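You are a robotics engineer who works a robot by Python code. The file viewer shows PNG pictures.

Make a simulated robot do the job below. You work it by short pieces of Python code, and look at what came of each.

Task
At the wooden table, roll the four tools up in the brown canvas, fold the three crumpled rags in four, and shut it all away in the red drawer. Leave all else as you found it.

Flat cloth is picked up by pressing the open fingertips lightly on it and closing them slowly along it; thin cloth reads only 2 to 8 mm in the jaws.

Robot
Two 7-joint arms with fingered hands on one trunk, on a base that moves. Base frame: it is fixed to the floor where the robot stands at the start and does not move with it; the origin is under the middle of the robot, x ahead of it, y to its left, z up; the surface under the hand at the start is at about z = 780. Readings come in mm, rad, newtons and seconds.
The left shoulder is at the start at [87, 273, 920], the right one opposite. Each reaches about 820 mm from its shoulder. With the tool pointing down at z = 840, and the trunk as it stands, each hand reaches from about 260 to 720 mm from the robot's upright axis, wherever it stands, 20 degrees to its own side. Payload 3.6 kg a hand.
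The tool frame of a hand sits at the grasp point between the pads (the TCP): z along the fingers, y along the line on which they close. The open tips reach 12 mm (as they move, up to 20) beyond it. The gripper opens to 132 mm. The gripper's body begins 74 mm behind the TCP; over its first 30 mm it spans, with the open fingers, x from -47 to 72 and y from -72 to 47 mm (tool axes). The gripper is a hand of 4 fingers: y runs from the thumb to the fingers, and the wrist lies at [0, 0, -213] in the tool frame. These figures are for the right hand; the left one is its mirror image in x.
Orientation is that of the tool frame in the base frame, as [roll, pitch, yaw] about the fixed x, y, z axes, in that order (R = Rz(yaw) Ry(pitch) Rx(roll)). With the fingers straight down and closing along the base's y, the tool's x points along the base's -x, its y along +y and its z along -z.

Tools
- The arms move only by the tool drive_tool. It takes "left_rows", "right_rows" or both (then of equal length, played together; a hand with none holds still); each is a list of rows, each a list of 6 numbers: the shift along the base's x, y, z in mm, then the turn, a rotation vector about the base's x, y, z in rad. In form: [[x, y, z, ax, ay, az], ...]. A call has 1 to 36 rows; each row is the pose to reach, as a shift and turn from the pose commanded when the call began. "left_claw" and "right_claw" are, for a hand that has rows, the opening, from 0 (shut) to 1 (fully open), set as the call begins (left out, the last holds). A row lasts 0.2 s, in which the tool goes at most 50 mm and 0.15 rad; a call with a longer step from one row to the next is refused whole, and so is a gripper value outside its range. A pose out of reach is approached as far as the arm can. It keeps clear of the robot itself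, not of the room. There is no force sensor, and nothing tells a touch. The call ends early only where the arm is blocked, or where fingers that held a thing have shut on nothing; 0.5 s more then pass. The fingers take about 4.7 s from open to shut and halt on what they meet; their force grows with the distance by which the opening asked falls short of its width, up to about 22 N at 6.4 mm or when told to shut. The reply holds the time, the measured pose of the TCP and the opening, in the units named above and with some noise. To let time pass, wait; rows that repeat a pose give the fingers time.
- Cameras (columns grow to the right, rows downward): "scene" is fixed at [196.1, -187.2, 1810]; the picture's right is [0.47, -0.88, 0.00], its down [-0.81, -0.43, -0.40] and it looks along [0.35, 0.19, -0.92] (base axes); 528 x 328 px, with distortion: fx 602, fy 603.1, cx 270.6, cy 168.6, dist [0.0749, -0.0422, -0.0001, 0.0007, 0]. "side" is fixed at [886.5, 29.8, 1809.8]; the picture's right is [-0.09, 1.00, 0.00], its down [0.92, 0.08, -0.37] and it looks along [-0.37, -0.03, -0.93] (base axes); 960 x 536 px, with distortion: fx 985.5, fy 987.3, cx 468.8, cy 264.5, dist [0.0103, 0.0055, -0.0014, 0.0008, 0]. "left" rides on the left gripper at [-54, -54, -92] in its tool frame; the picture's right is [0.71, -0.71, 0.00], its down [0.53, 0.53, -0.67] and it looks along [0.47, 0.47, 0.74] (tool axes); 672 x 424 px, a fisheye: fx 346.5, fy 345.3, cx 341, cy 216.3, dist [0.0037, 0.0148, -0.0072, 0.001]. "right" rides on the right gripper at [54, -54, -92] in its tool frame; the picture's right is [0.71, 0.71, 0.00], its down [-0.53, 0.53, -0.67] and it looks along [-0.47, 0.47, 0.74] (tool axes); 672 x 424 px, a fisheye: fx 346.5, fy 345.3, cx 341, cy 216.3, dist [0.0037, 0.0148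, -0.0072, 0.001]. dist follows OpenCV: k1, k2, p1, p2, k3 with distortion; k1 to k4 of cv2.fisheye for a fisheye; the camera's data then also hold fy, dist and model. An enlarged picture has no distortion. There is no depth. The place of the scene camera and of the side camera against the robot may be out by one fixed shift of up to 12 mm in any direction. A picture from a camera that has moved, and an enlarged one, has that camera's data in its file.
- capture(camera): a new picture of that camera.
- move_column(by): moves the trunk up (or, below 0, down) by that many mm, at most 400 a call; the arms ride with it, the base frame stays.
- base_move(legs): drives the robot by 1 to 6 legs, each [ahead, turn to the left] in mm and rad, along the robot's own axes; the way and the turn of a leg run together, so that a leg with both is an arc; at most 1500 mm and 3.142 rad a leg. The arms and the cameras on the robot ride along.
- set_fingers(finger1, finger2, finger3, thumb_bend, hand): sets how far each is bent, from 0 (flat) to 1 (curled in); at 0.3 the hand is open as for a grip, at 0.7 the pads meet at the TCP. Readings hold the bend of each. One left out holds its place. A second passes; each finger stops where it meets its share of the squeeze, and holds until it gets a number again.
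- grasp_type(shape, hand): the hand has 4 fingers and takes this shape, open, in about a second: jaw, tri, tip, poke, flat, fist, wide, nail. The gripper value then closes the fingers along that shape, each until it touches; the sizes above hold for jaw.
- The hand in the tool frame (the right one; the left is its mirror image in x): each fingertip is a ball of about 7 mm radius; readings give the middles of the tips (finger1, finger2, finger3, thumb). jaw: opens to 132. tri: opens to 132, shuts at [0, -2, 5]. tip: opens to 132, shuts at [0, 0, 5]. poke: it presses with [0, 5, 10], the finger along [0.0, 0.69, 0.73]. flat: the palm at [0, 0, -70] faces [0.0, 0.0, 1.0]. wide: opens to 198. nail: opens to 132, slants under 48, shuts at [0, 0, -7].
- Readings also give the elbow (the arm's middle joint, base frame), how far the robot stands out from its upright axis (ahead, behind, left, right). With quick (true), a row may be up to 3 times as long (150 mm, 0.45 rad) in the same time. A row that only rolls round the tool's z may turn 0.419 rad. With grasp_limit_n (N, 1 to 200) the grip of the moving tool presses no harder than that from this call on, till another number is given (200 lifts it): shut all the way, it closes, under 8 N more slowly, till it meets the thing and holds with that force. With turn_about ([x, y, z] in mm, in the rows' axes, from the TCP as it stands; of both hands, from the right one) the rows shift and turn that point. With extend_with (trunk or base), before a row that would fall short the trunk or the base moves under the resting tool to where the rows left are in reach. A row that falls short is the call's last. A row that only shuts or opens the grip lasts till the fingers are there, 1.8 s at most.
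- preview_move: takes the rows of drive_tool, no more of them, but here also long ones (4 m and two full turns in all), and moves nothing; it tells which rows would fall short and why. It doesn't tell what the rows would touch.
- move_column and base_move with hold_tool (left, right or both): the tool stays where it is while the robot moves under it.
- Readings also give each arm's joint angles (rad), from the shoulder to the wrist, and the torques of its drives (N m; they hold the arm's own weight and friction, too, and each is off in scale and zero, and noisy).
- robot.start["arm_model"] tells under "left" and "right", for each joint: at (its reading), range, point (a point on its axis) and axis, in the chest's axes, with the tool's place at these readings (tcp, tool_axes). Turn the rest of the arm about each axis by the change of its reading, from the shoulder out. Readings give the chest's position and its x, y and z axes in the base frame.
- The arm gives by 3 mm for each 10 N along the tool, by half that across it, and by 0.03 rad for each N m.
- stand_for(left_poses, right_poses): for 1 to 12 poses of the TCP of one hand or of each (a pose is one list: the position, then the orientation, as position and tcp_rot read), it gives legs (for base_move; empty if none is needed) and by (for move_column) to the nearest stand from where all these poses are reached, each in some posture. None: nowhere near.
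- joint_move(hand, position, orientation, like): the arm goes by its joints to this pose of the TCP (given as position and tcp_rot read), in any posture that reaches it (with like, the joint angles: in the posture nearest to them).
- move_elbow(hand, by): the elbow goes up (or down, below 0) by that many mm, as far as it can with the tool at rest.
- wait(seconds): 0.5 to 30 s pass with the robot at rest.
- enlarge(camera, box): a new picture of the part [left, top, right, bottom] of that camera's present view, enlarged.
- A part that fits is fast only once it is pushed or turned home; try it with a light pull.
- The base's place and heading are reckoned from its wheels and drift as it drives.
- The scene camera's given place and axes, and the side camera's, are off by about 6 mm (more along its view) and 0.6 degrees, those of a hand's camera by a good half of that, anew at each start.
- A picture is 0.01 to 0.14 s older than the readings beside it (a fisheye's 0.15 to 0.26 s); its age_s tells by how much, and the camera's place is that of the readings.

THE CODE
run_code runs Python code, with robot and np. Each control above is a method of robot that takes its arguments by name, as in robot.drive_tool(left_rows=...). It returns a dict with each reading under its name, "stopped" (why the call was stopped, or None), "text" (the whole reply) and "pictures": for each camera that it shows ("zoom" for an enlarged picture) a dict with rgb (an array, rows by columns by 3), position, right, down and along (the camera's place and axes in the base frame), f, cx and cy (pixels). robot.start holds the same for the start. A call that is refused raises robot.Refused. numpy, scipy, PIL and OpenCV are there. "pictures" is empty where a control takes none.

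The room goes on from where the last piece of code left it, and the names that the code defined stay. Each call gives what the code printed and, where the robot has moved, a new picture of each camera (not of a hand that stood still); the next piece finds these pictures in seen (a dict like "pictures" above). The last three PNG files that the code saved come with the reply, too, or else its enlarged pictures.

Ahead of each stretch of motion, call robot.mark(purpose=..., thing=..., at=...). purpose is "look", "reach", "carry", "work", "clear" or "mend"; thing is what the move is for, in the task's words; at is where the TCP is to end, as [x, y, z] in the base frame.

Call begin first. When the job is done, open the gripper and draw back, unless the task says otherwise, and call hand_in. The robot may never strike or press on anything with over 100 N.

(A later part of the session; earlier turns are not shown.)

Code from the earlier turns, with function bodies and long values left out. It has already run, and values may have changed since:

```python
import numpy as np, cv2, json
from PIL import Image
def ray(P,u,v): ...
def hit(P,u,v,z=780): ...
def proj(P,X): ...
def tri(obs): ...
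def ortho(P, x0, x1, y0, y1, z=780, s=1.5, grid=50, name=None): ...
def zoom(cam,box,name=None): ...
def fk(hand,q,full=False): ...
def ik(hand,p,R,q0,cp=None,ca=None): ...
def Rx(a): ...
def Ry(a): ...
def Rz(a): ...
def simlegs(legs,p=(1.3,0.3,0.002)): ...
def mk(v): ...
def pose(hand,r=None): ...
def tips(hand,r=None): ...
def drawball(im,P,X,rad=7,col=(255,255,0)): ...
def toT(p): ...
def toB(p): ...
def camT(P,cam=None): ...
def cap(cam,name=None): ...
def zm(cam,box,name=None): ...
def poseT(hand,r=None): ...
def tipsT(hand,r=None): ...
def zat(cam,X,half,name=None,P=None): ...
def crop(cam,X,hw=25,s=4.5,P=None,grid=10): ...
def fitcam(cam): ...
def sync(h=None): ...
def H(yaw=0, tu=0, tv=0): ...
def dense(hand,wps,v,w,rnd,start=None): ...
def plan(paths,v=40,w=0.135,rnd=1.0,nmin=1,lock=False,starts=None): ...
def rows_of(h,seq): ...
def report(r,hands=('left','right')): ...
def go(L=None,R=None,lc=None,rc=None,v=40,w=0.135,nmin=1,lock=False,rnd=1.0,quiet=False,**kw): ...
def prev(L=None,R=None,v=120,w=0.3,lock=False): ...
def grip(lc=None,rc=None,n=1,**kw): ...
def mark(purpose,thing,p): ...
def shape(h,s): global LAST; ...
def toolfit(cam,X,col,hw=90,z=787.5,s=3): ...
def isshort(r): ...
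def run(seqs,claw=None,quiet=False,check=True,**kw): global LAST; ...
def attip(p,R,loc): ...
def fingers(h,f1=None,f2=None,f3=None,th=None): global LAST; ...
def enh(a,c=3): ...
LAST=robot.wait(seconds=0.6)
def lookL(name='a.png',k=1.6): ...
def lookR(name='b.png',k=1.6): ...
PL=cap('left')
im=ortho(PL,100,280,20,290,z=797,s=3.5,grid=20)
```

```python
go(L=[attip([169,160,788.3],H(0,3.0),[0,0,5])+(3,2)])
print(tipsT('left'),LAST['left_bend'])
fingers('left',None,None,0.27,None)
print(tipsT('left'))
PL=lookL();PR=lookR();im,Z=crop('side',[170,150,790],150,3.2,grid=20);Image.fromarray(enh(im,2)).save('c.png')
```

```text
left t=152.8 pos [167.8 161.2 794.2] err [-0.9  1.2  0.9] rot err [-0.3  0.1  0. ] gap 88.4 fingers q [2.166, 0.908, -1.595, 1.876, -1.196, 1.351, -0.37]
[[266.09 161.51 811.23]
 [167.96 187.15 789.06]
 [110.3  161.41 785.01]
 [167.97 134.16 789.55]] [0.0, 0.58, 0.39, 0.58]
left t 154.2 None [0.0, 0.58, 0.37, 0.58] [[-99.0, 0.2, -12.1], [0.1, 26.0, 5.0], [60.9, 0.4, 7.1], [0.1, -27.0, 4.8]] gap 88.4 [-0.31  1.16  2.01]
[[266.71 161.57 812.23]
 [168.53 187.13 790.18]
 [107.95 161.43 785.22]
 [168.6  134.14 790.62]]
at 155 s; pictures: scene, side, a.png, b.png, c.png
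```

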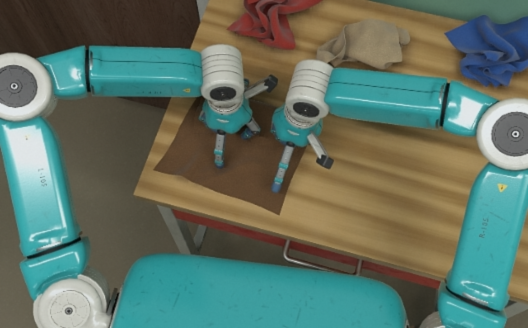

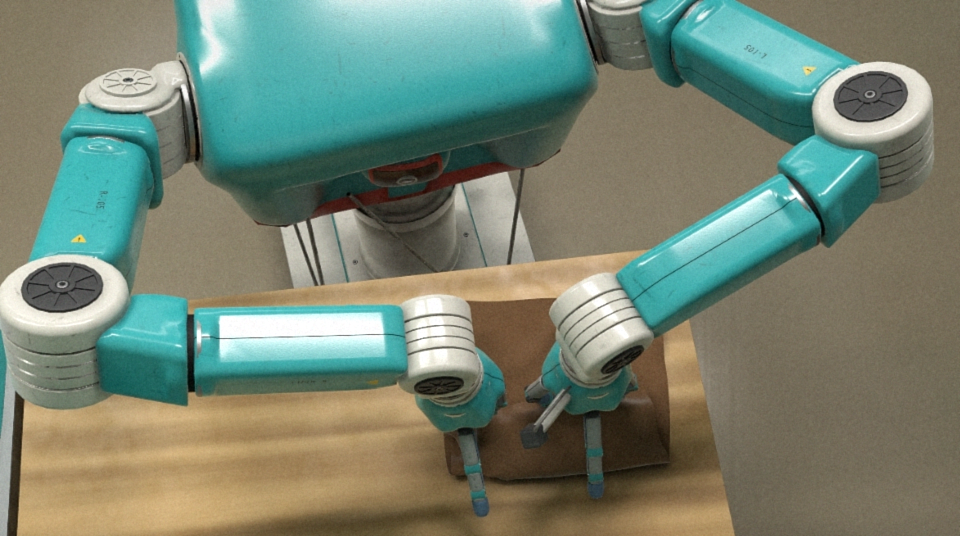

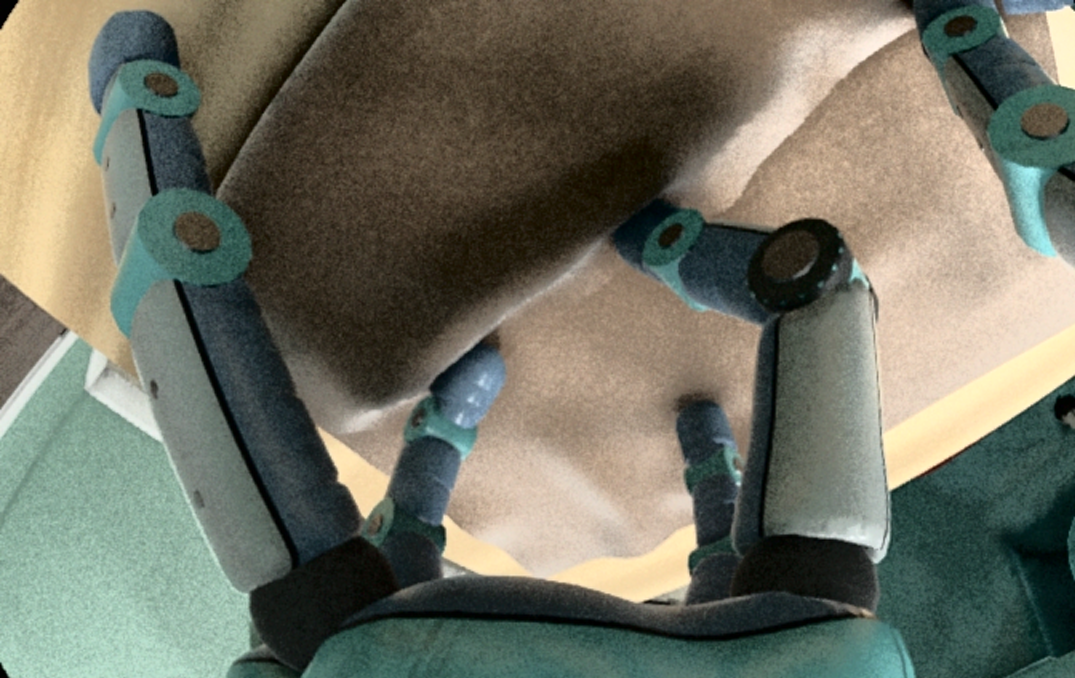

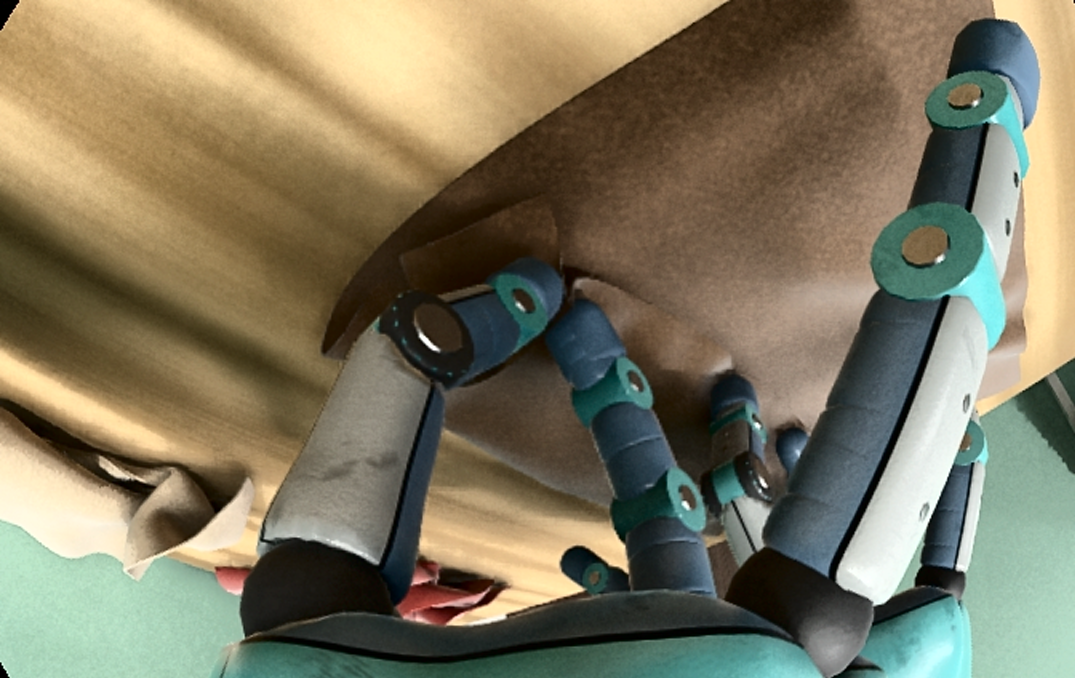

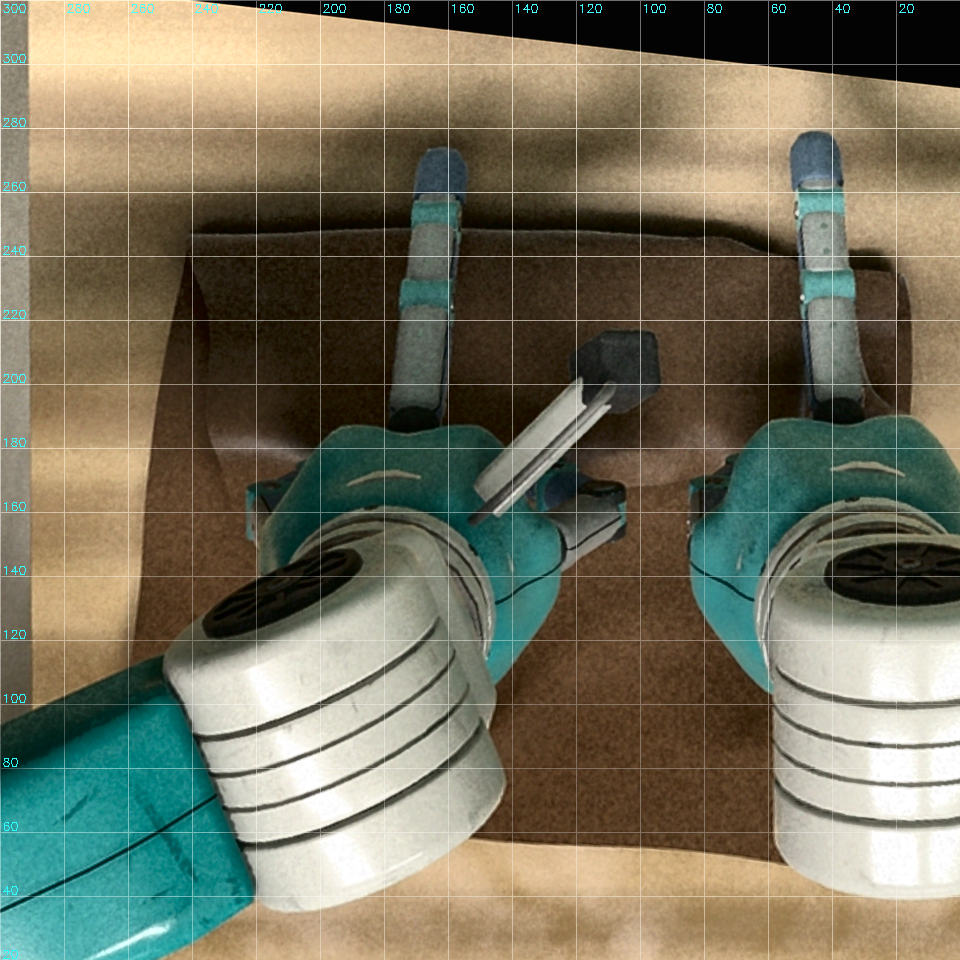

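```python
fingers('left',0.40,None,None,None)
print(tipsT('left'))
go(L=[attip([169,160,788.3],H(0,2.0),[0,0,5])+(3,3)])
print(tipsT('left'),LAST['left_bend'])
PL=lookL();PR=lookR();im,Z=crop('side',[170,150,790],150,3.2,grid=20);Image.fromarray(enh(im,2)).save('c.png')
```

```text
left t 155.9 None [0.25, 0.58, 0.27, 0.58] [[-77.8, -0.7, 2.4], [0.1, 26.0, 5.0], [75.7, 0.5, 3.7], [0.1, -27.0, 4.8]] gap 67.4 [-0.65  1.02  0.61]
[[245.91 160.44 795.71]
 [168.23 187.   788.78]
 [ 92.7  161.39 786.12]
 [168.29 134.   789.23]]
left t=156.8 pos [168.5 160.9 794.4] err [-0.3  0.9  1.1] rot err [-0.1 -0.3  0.1] gap 67.0 fingers q [2.164, 0.901, -1.595, 1.862, -1.185, 1.361, -0.379]
[[245.16 160.06 796.57]
 [168.54 186.93 789.36]
 [ 92.99 161.31 787.67]
 [168.62 133.93 789.64]] [0.26, 0.58, 0.27, 0.58]
at 157 s; pictures: scene, left, side, a.png, b.png, c.png
```

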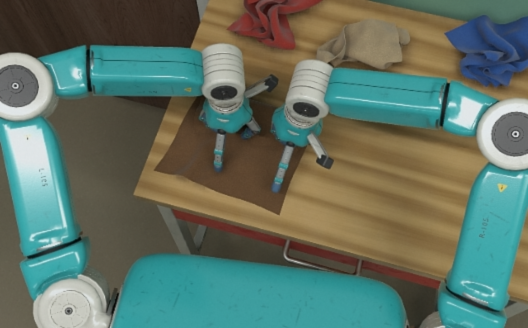

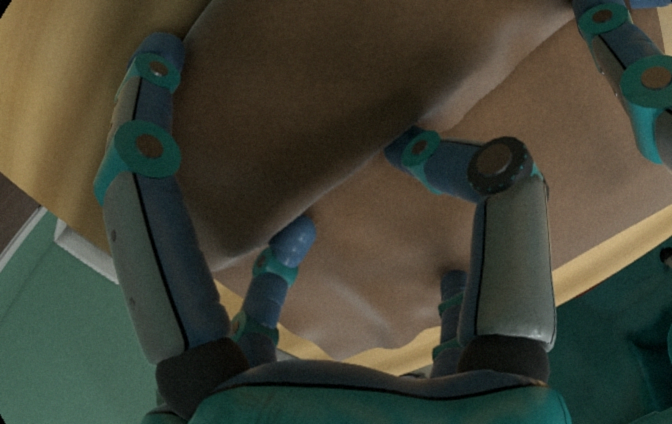

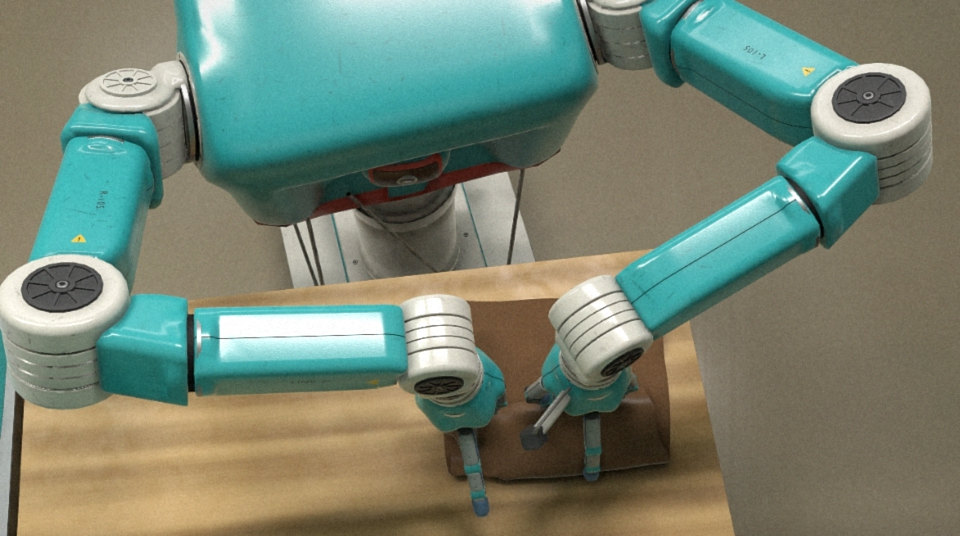

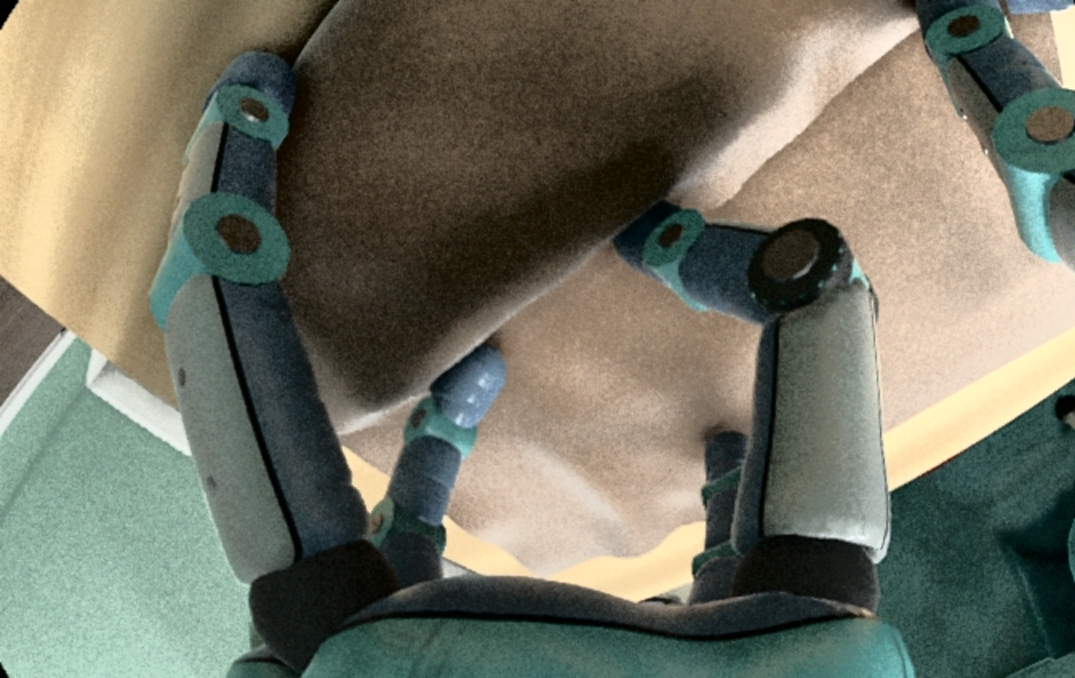

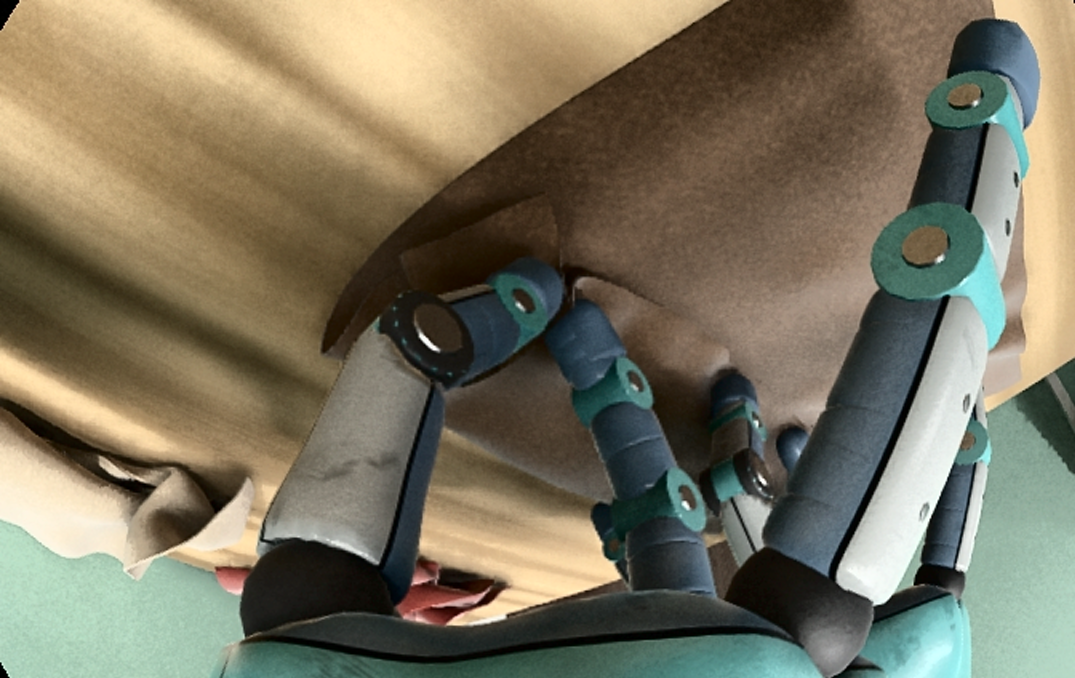

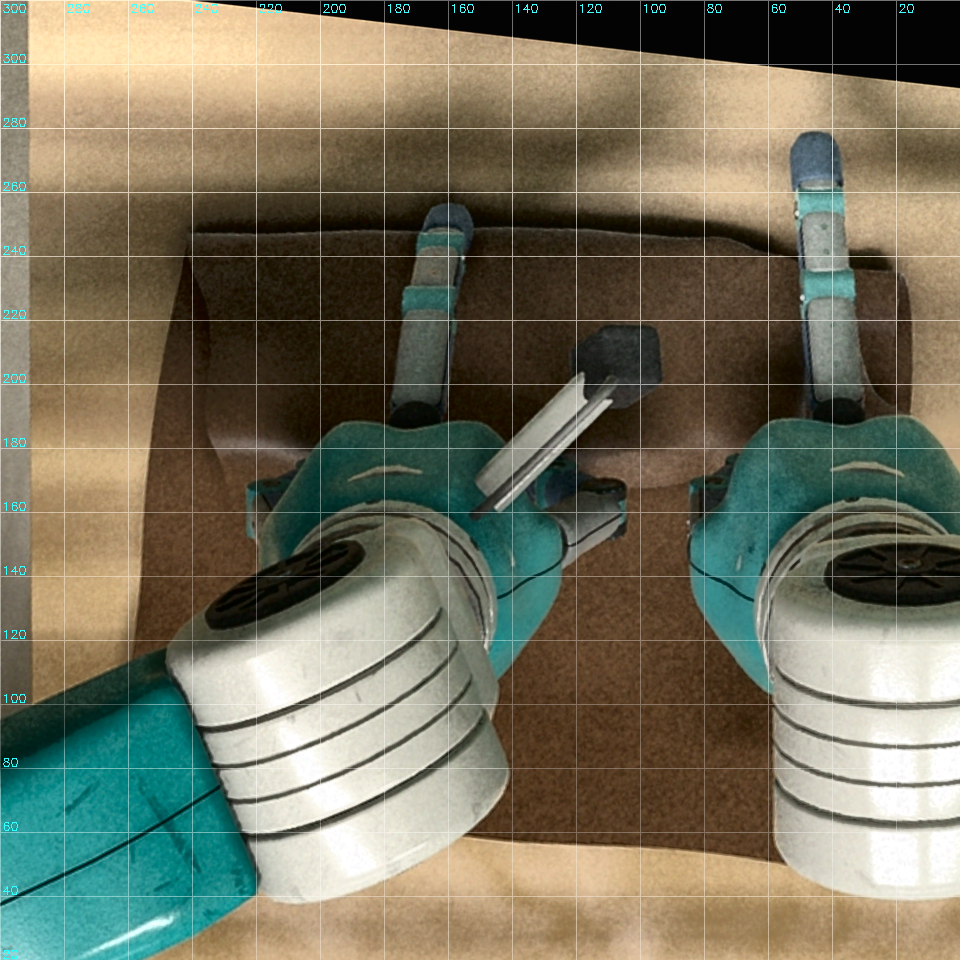

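```python
PR=cap('right');print(PR['position'] if 'position' in PR else PR.keys())
Z=zm('right',[170,90,490,290]);Image.fromarray(cv2.resize(enh(Z['rgb'],4),None,fx=1.5,fy=1.5)).save('a.png');ZR=Z
im=ortho(PR,110,270,-20,160,z=790,s=5,grid=20);Image.fromarray(enh(im,3)).save('b.png')
im,Z=crop('scene',[190,50,790],70,6,grid=20);Image.fromarray(enh(im,3)).save('c.png')
```

```text
[116.92 -17.38 887.6 ]
at 157 s; pictures: a.png, b.png, c.png
```

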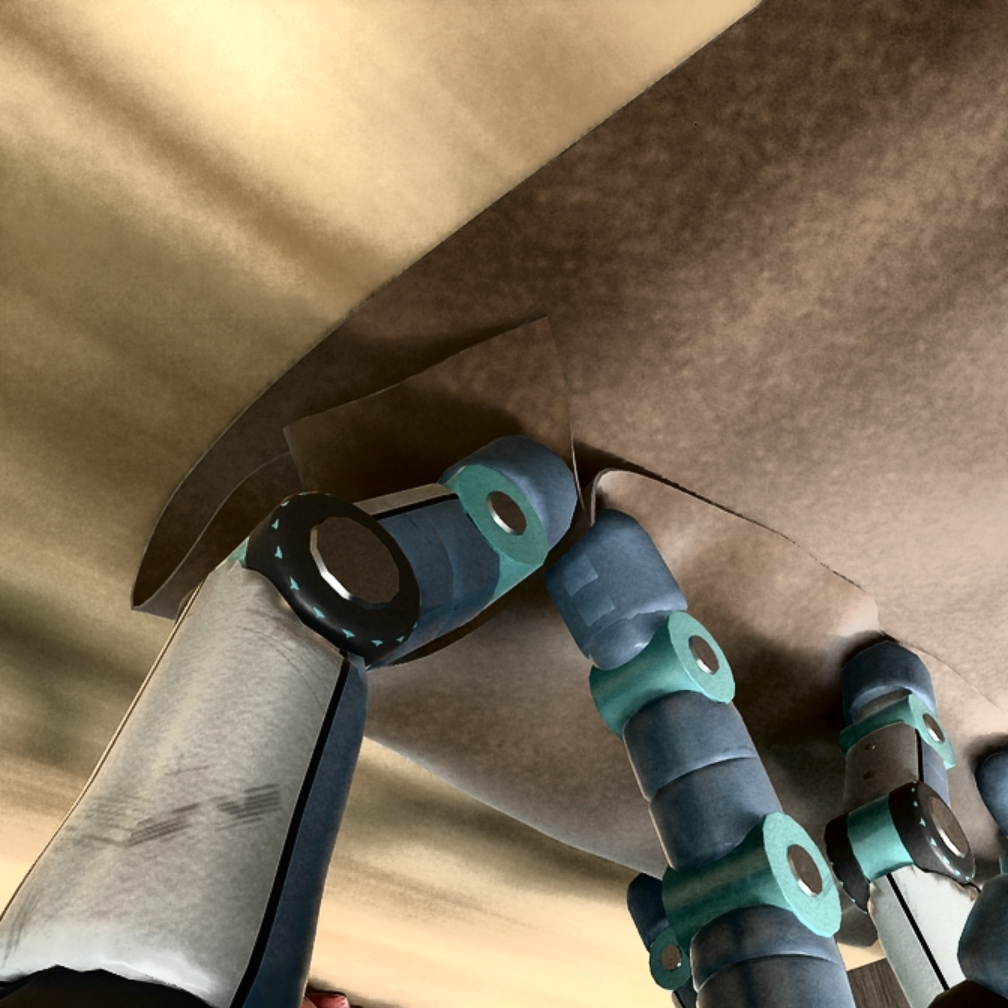

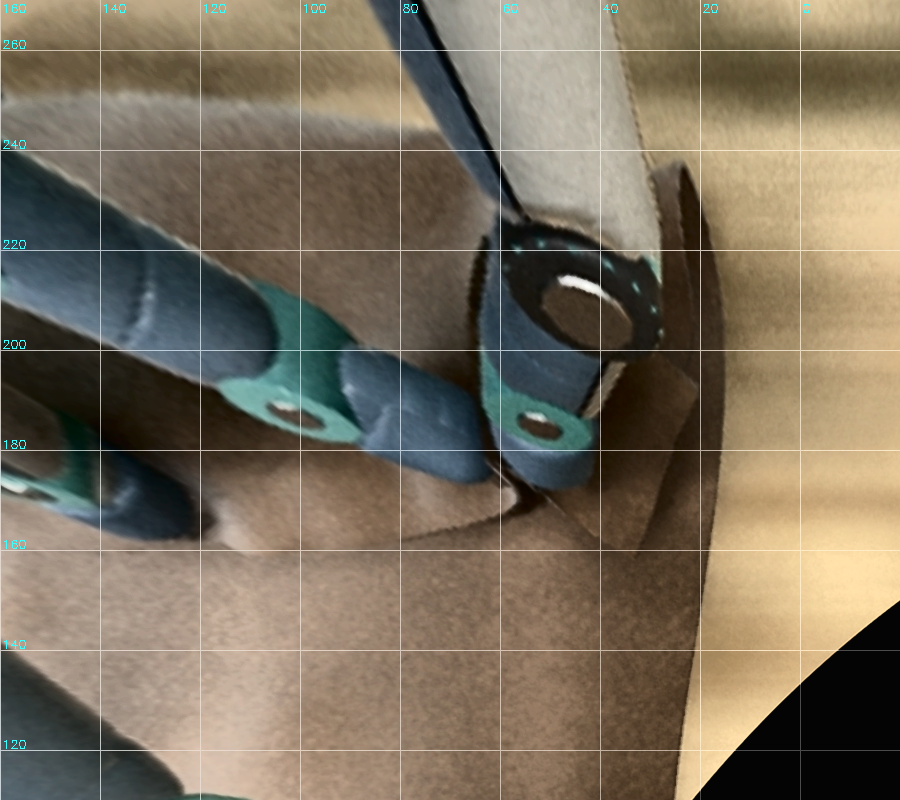

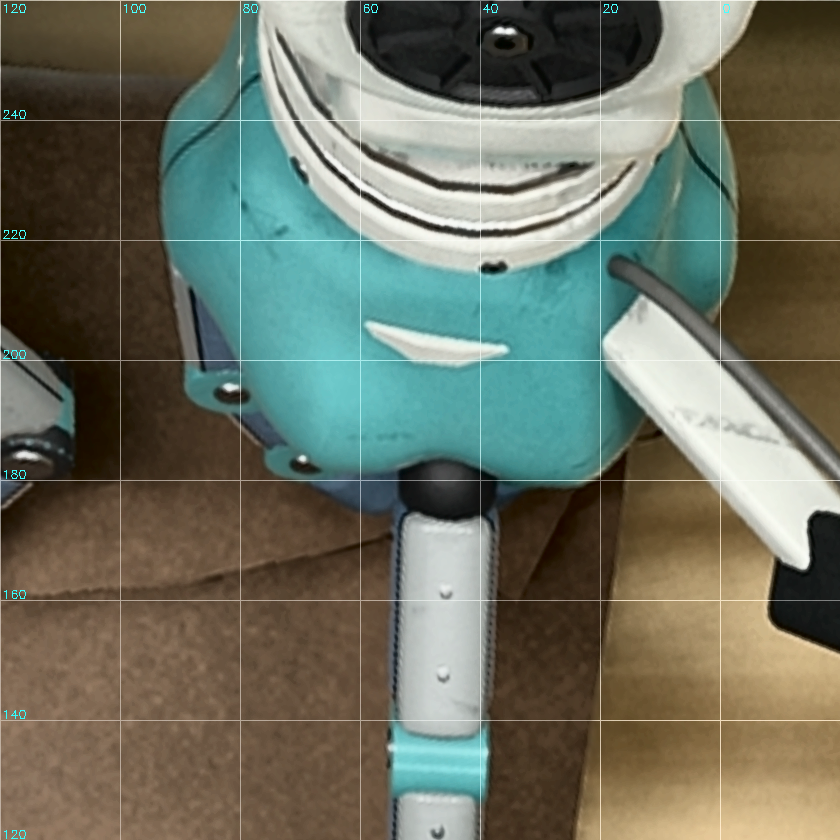

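```python
mark('work','brown canvas',[150,58,797])
go(R=[((178,48,801),H(0,3,6),10,2)])
fingers('right',None,0.63,None,0.63)
go(R=[((178,48,816),H(0,3,6),10),((150,54,814),H(0,2,5),18),((146,55,800),H(0,2,4),10)])
print(tipsT('right'))
PL=lookL();PR=lookR();im,Z=crop('scene',[170,80,785],90,5,grid=20);Image.fromarray(enh(im,2)).save('c.png')
```

```text
right t=157.6 pos [177.5  48.4 800.5] err [-0.5  0.4 -0.5] rot err [ 0.2 -0.1  0.3] gap 88.4 fingers q [2.271, 0.7, -1.646, 1.754, 2.023, -1.208, 0.002]
right t 158.7 None [0.0, 0.63, 0.0, 0.64] [[101.2, 0.5, -14.4], [0.2, 18.6, 7.0], [-100.6, 0.1, -13.5], [-0.1, -18.3, 6.0]] gap 89.4 [-0.44  0.41 -0.7 ]
right t=160.1 pos [145.   55.3 799.1] err [-1.   0.3 -0.9] rot err [0.1 0.1 0.2] gap 89.6 fingers q [2.309, 0.656, -1.644, 1.796, 2.058, -1.213, 0.077]
[[ 43.36  54.62 810.15]
 [144.94  74.37 793.44]
 [245.08  54.61 815.88]
 [145.35  37.49 791.81]]
at 160 s; pictures: scene, right, side, a.png, b.png, c.png
```

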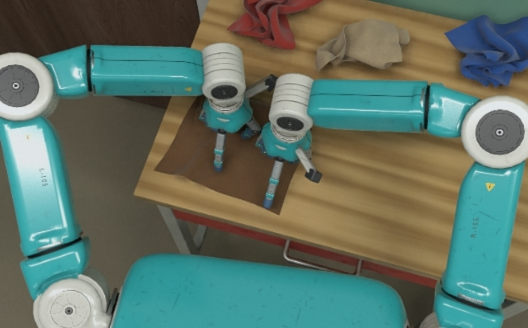

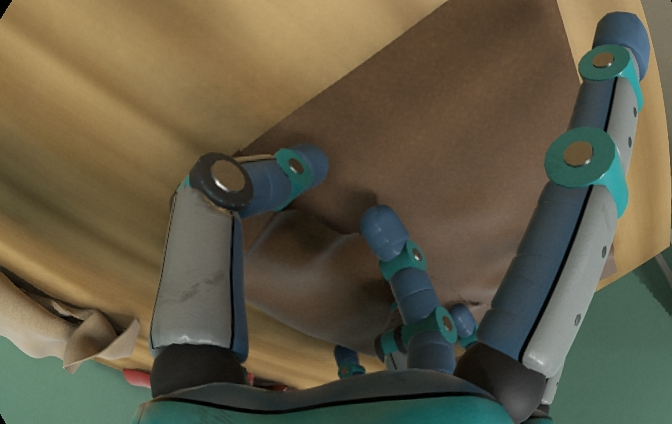

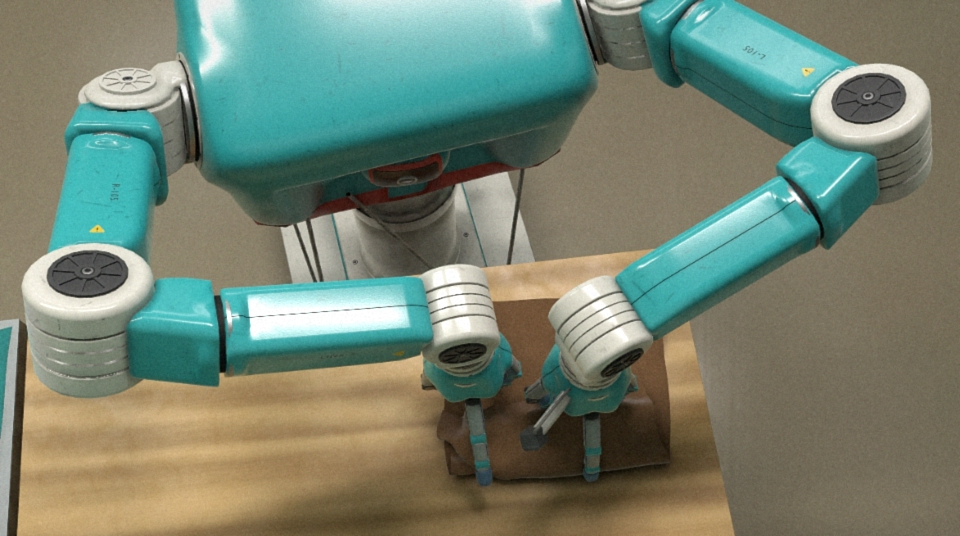

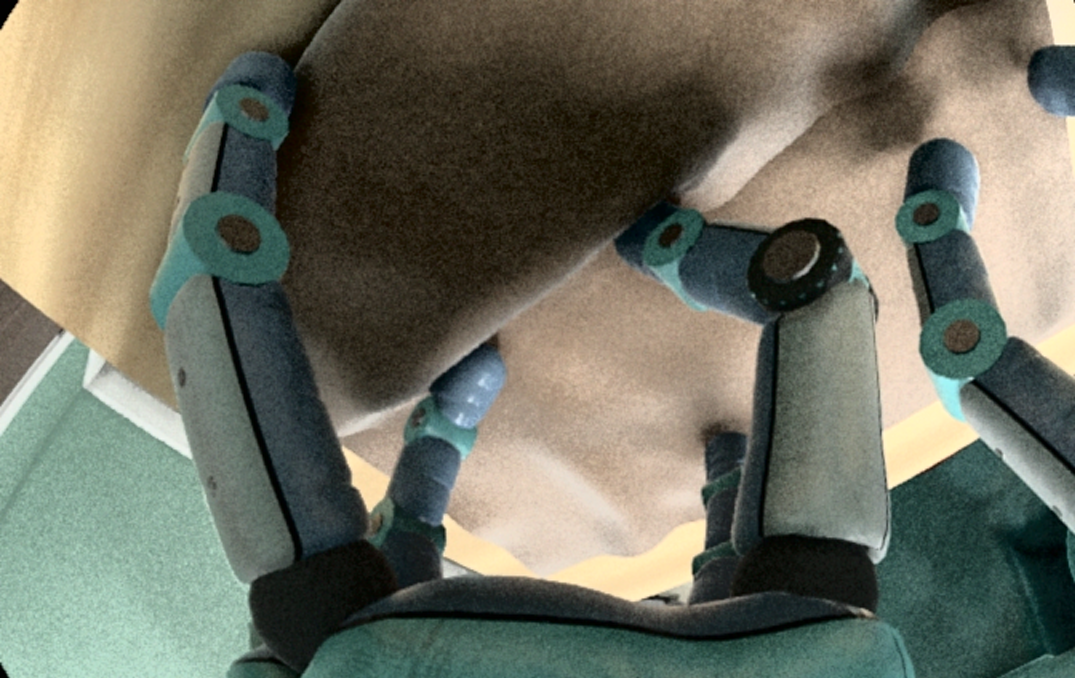

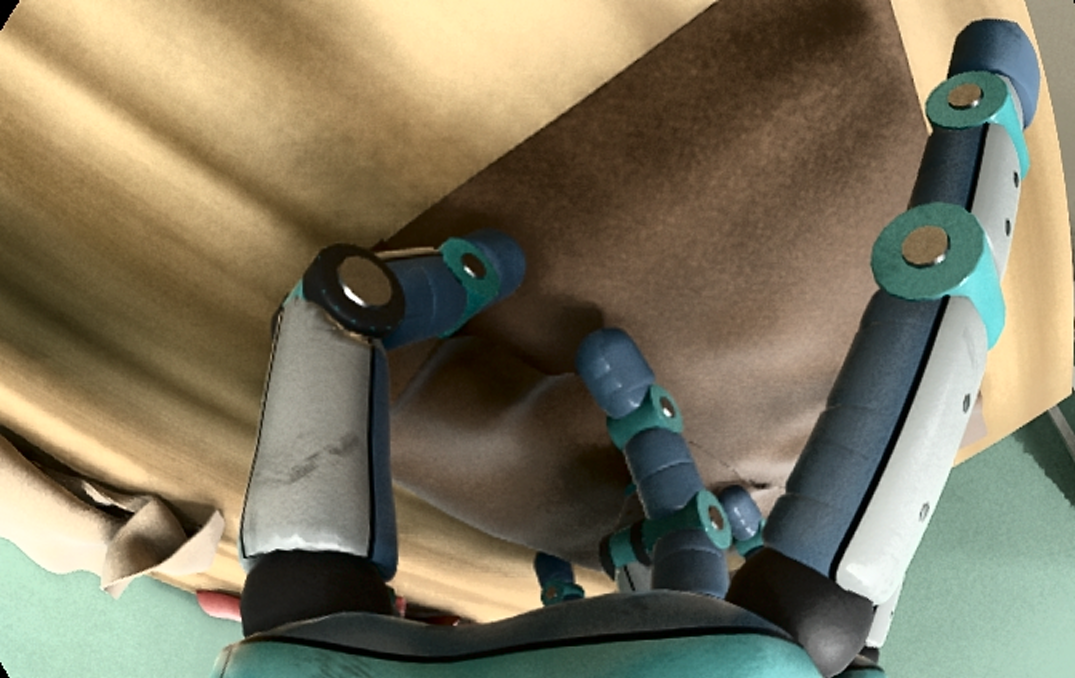

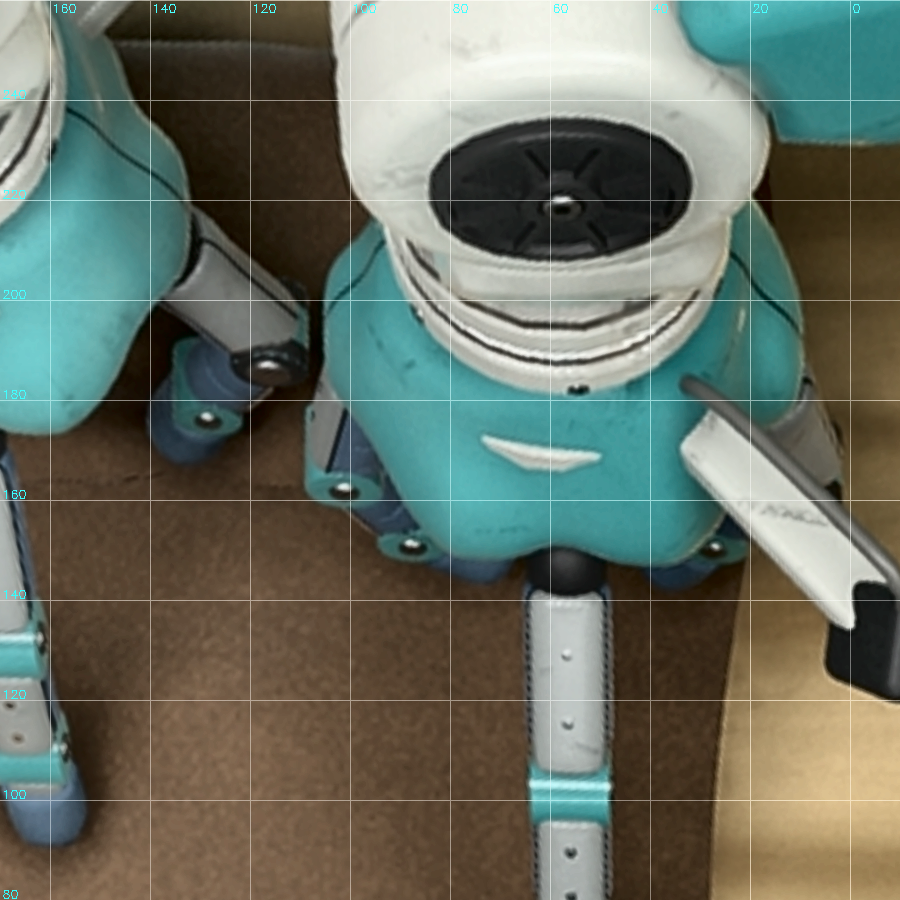

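```python
Z=zm('left',[250,90,490,270]);Image.fromarray(cv2.resize(enh(Z['rgb'],4),None,fx=1.5,fy=1.5)).save('a.png');ZL=Z
Z=zm('right',[220,170,500,370]);Image.fromarray(cv2.resize(enh(Z['rgb'],4),None,fx=1.5,fy=1.5)).save('b.png');ZR=Z
im,Z=crop('scene',[170,180,783],70,6,grid=20);Image.fromarray(enh(im,4)).save('c.png')
```

```text
at 160 s; pictures: a.png, b.png, c.png
```

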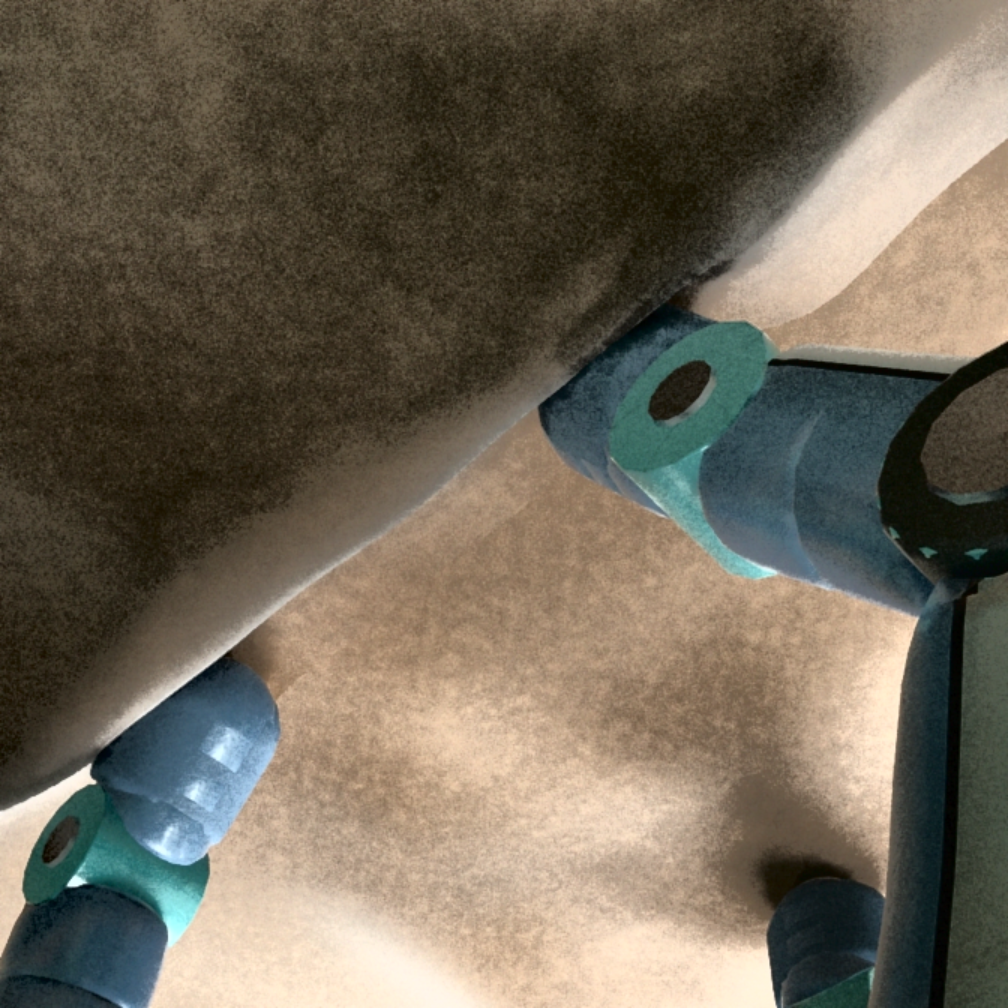

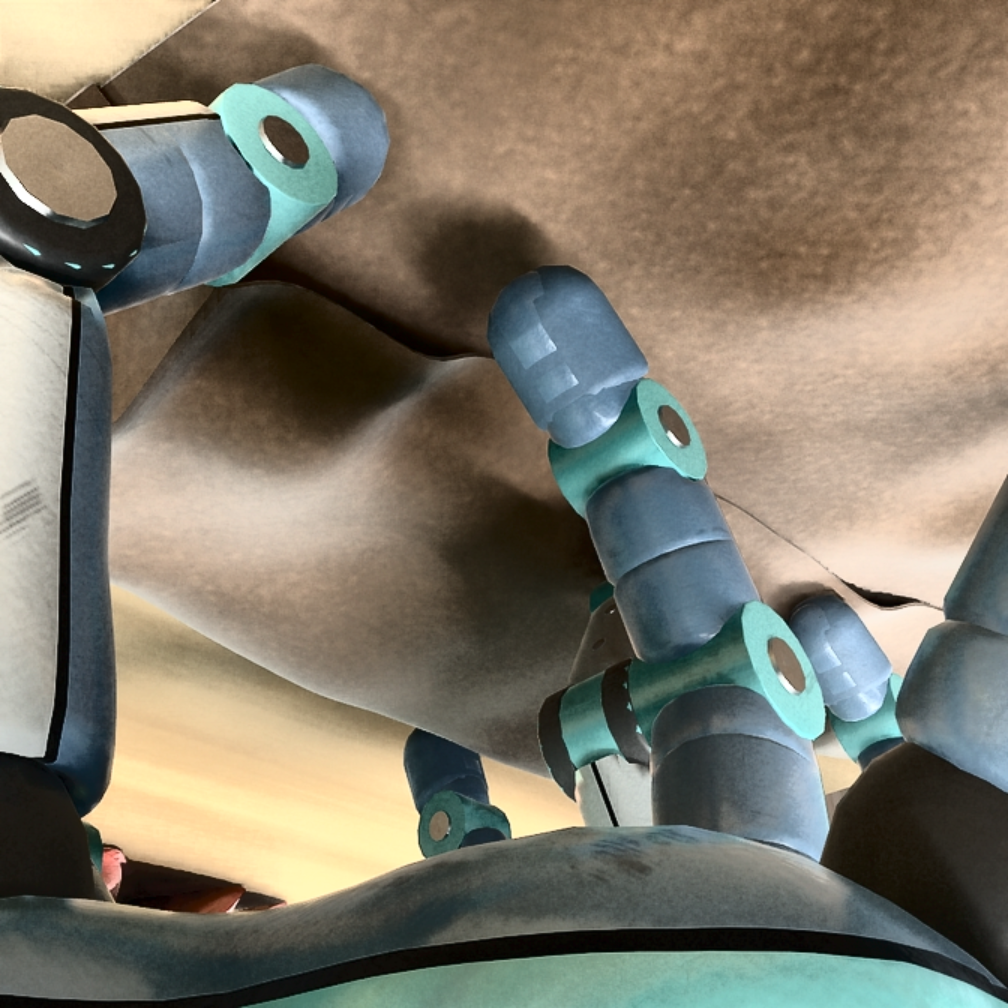

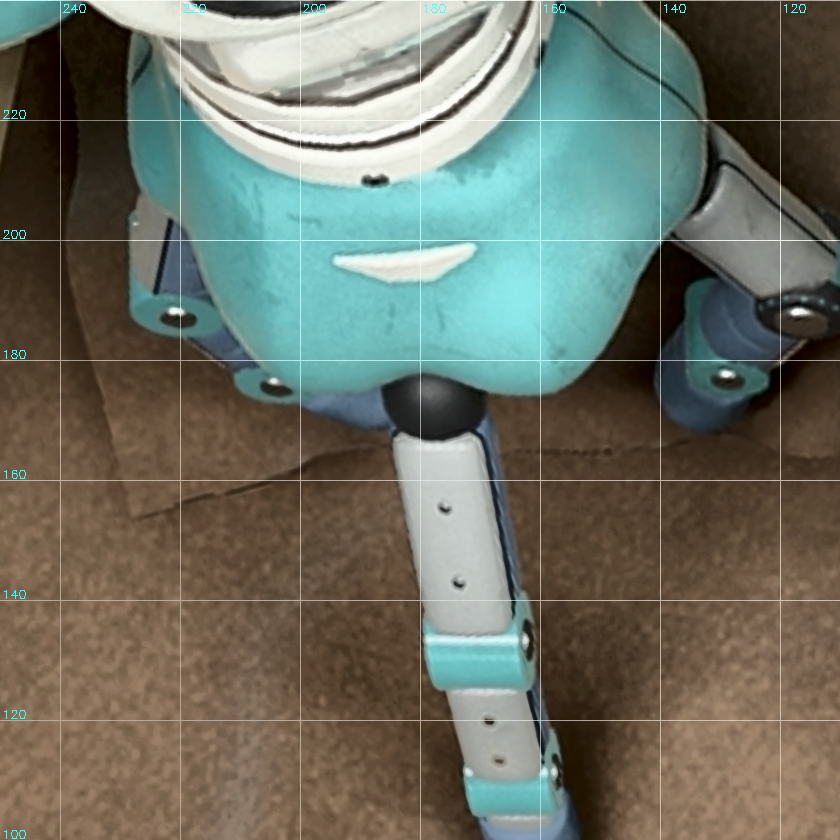

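```python
mark('work','brown canvas',[168,160,795])
fingers('left',None,None,0.0,None)
print(tipsT('left'))
go(L=[attip([169,160,789.5],H(0,11),[0,0,5])+(5,5)])
print(tipsT('left'),LAST['left_bend'])
PL=lookL();PR=lookR();im,Z=crop('side',[170,150,790],150,3.2,grid=20);Image.fromarray(enh(im,2)).save('c.png')
```

```text
left t 161.0 None [0.26, 0.58, 0.05, 0.58] [[-76.7, -1.0, 0.9], [0.1, 26.0, 5.0], [96.8, -0.5, -10.0], [0.1, -27.0, 4.8]] gap 67.0 [-0.34  0.94  1.1 ]
[[245.16 160.06 796.57]
 [168.54 186.93 789.36]
 [ 71.36 160.3  800.52]
 [168.62 133.93 789.64]]
left t=162.4 pos [167.2 160.8 795.1] err [-0.8  0.8  0.7] rot err [-0.3 -0.1  0. ] gap 60.0 fingers q [2.196, 0.944, -1.606, 2.002, -1.335, 1.279, -0.246]
[[236.68 161.48 803.65]
 [168.08 186.77 790.03]
 [ 70.82 160.3  786.25]
 [168.07 133.77 790.52]] [0.32, 0.58, 0.05, 0.58]
at 163 s; pictures: scene, left, side, a.png, b.png, c.png
```

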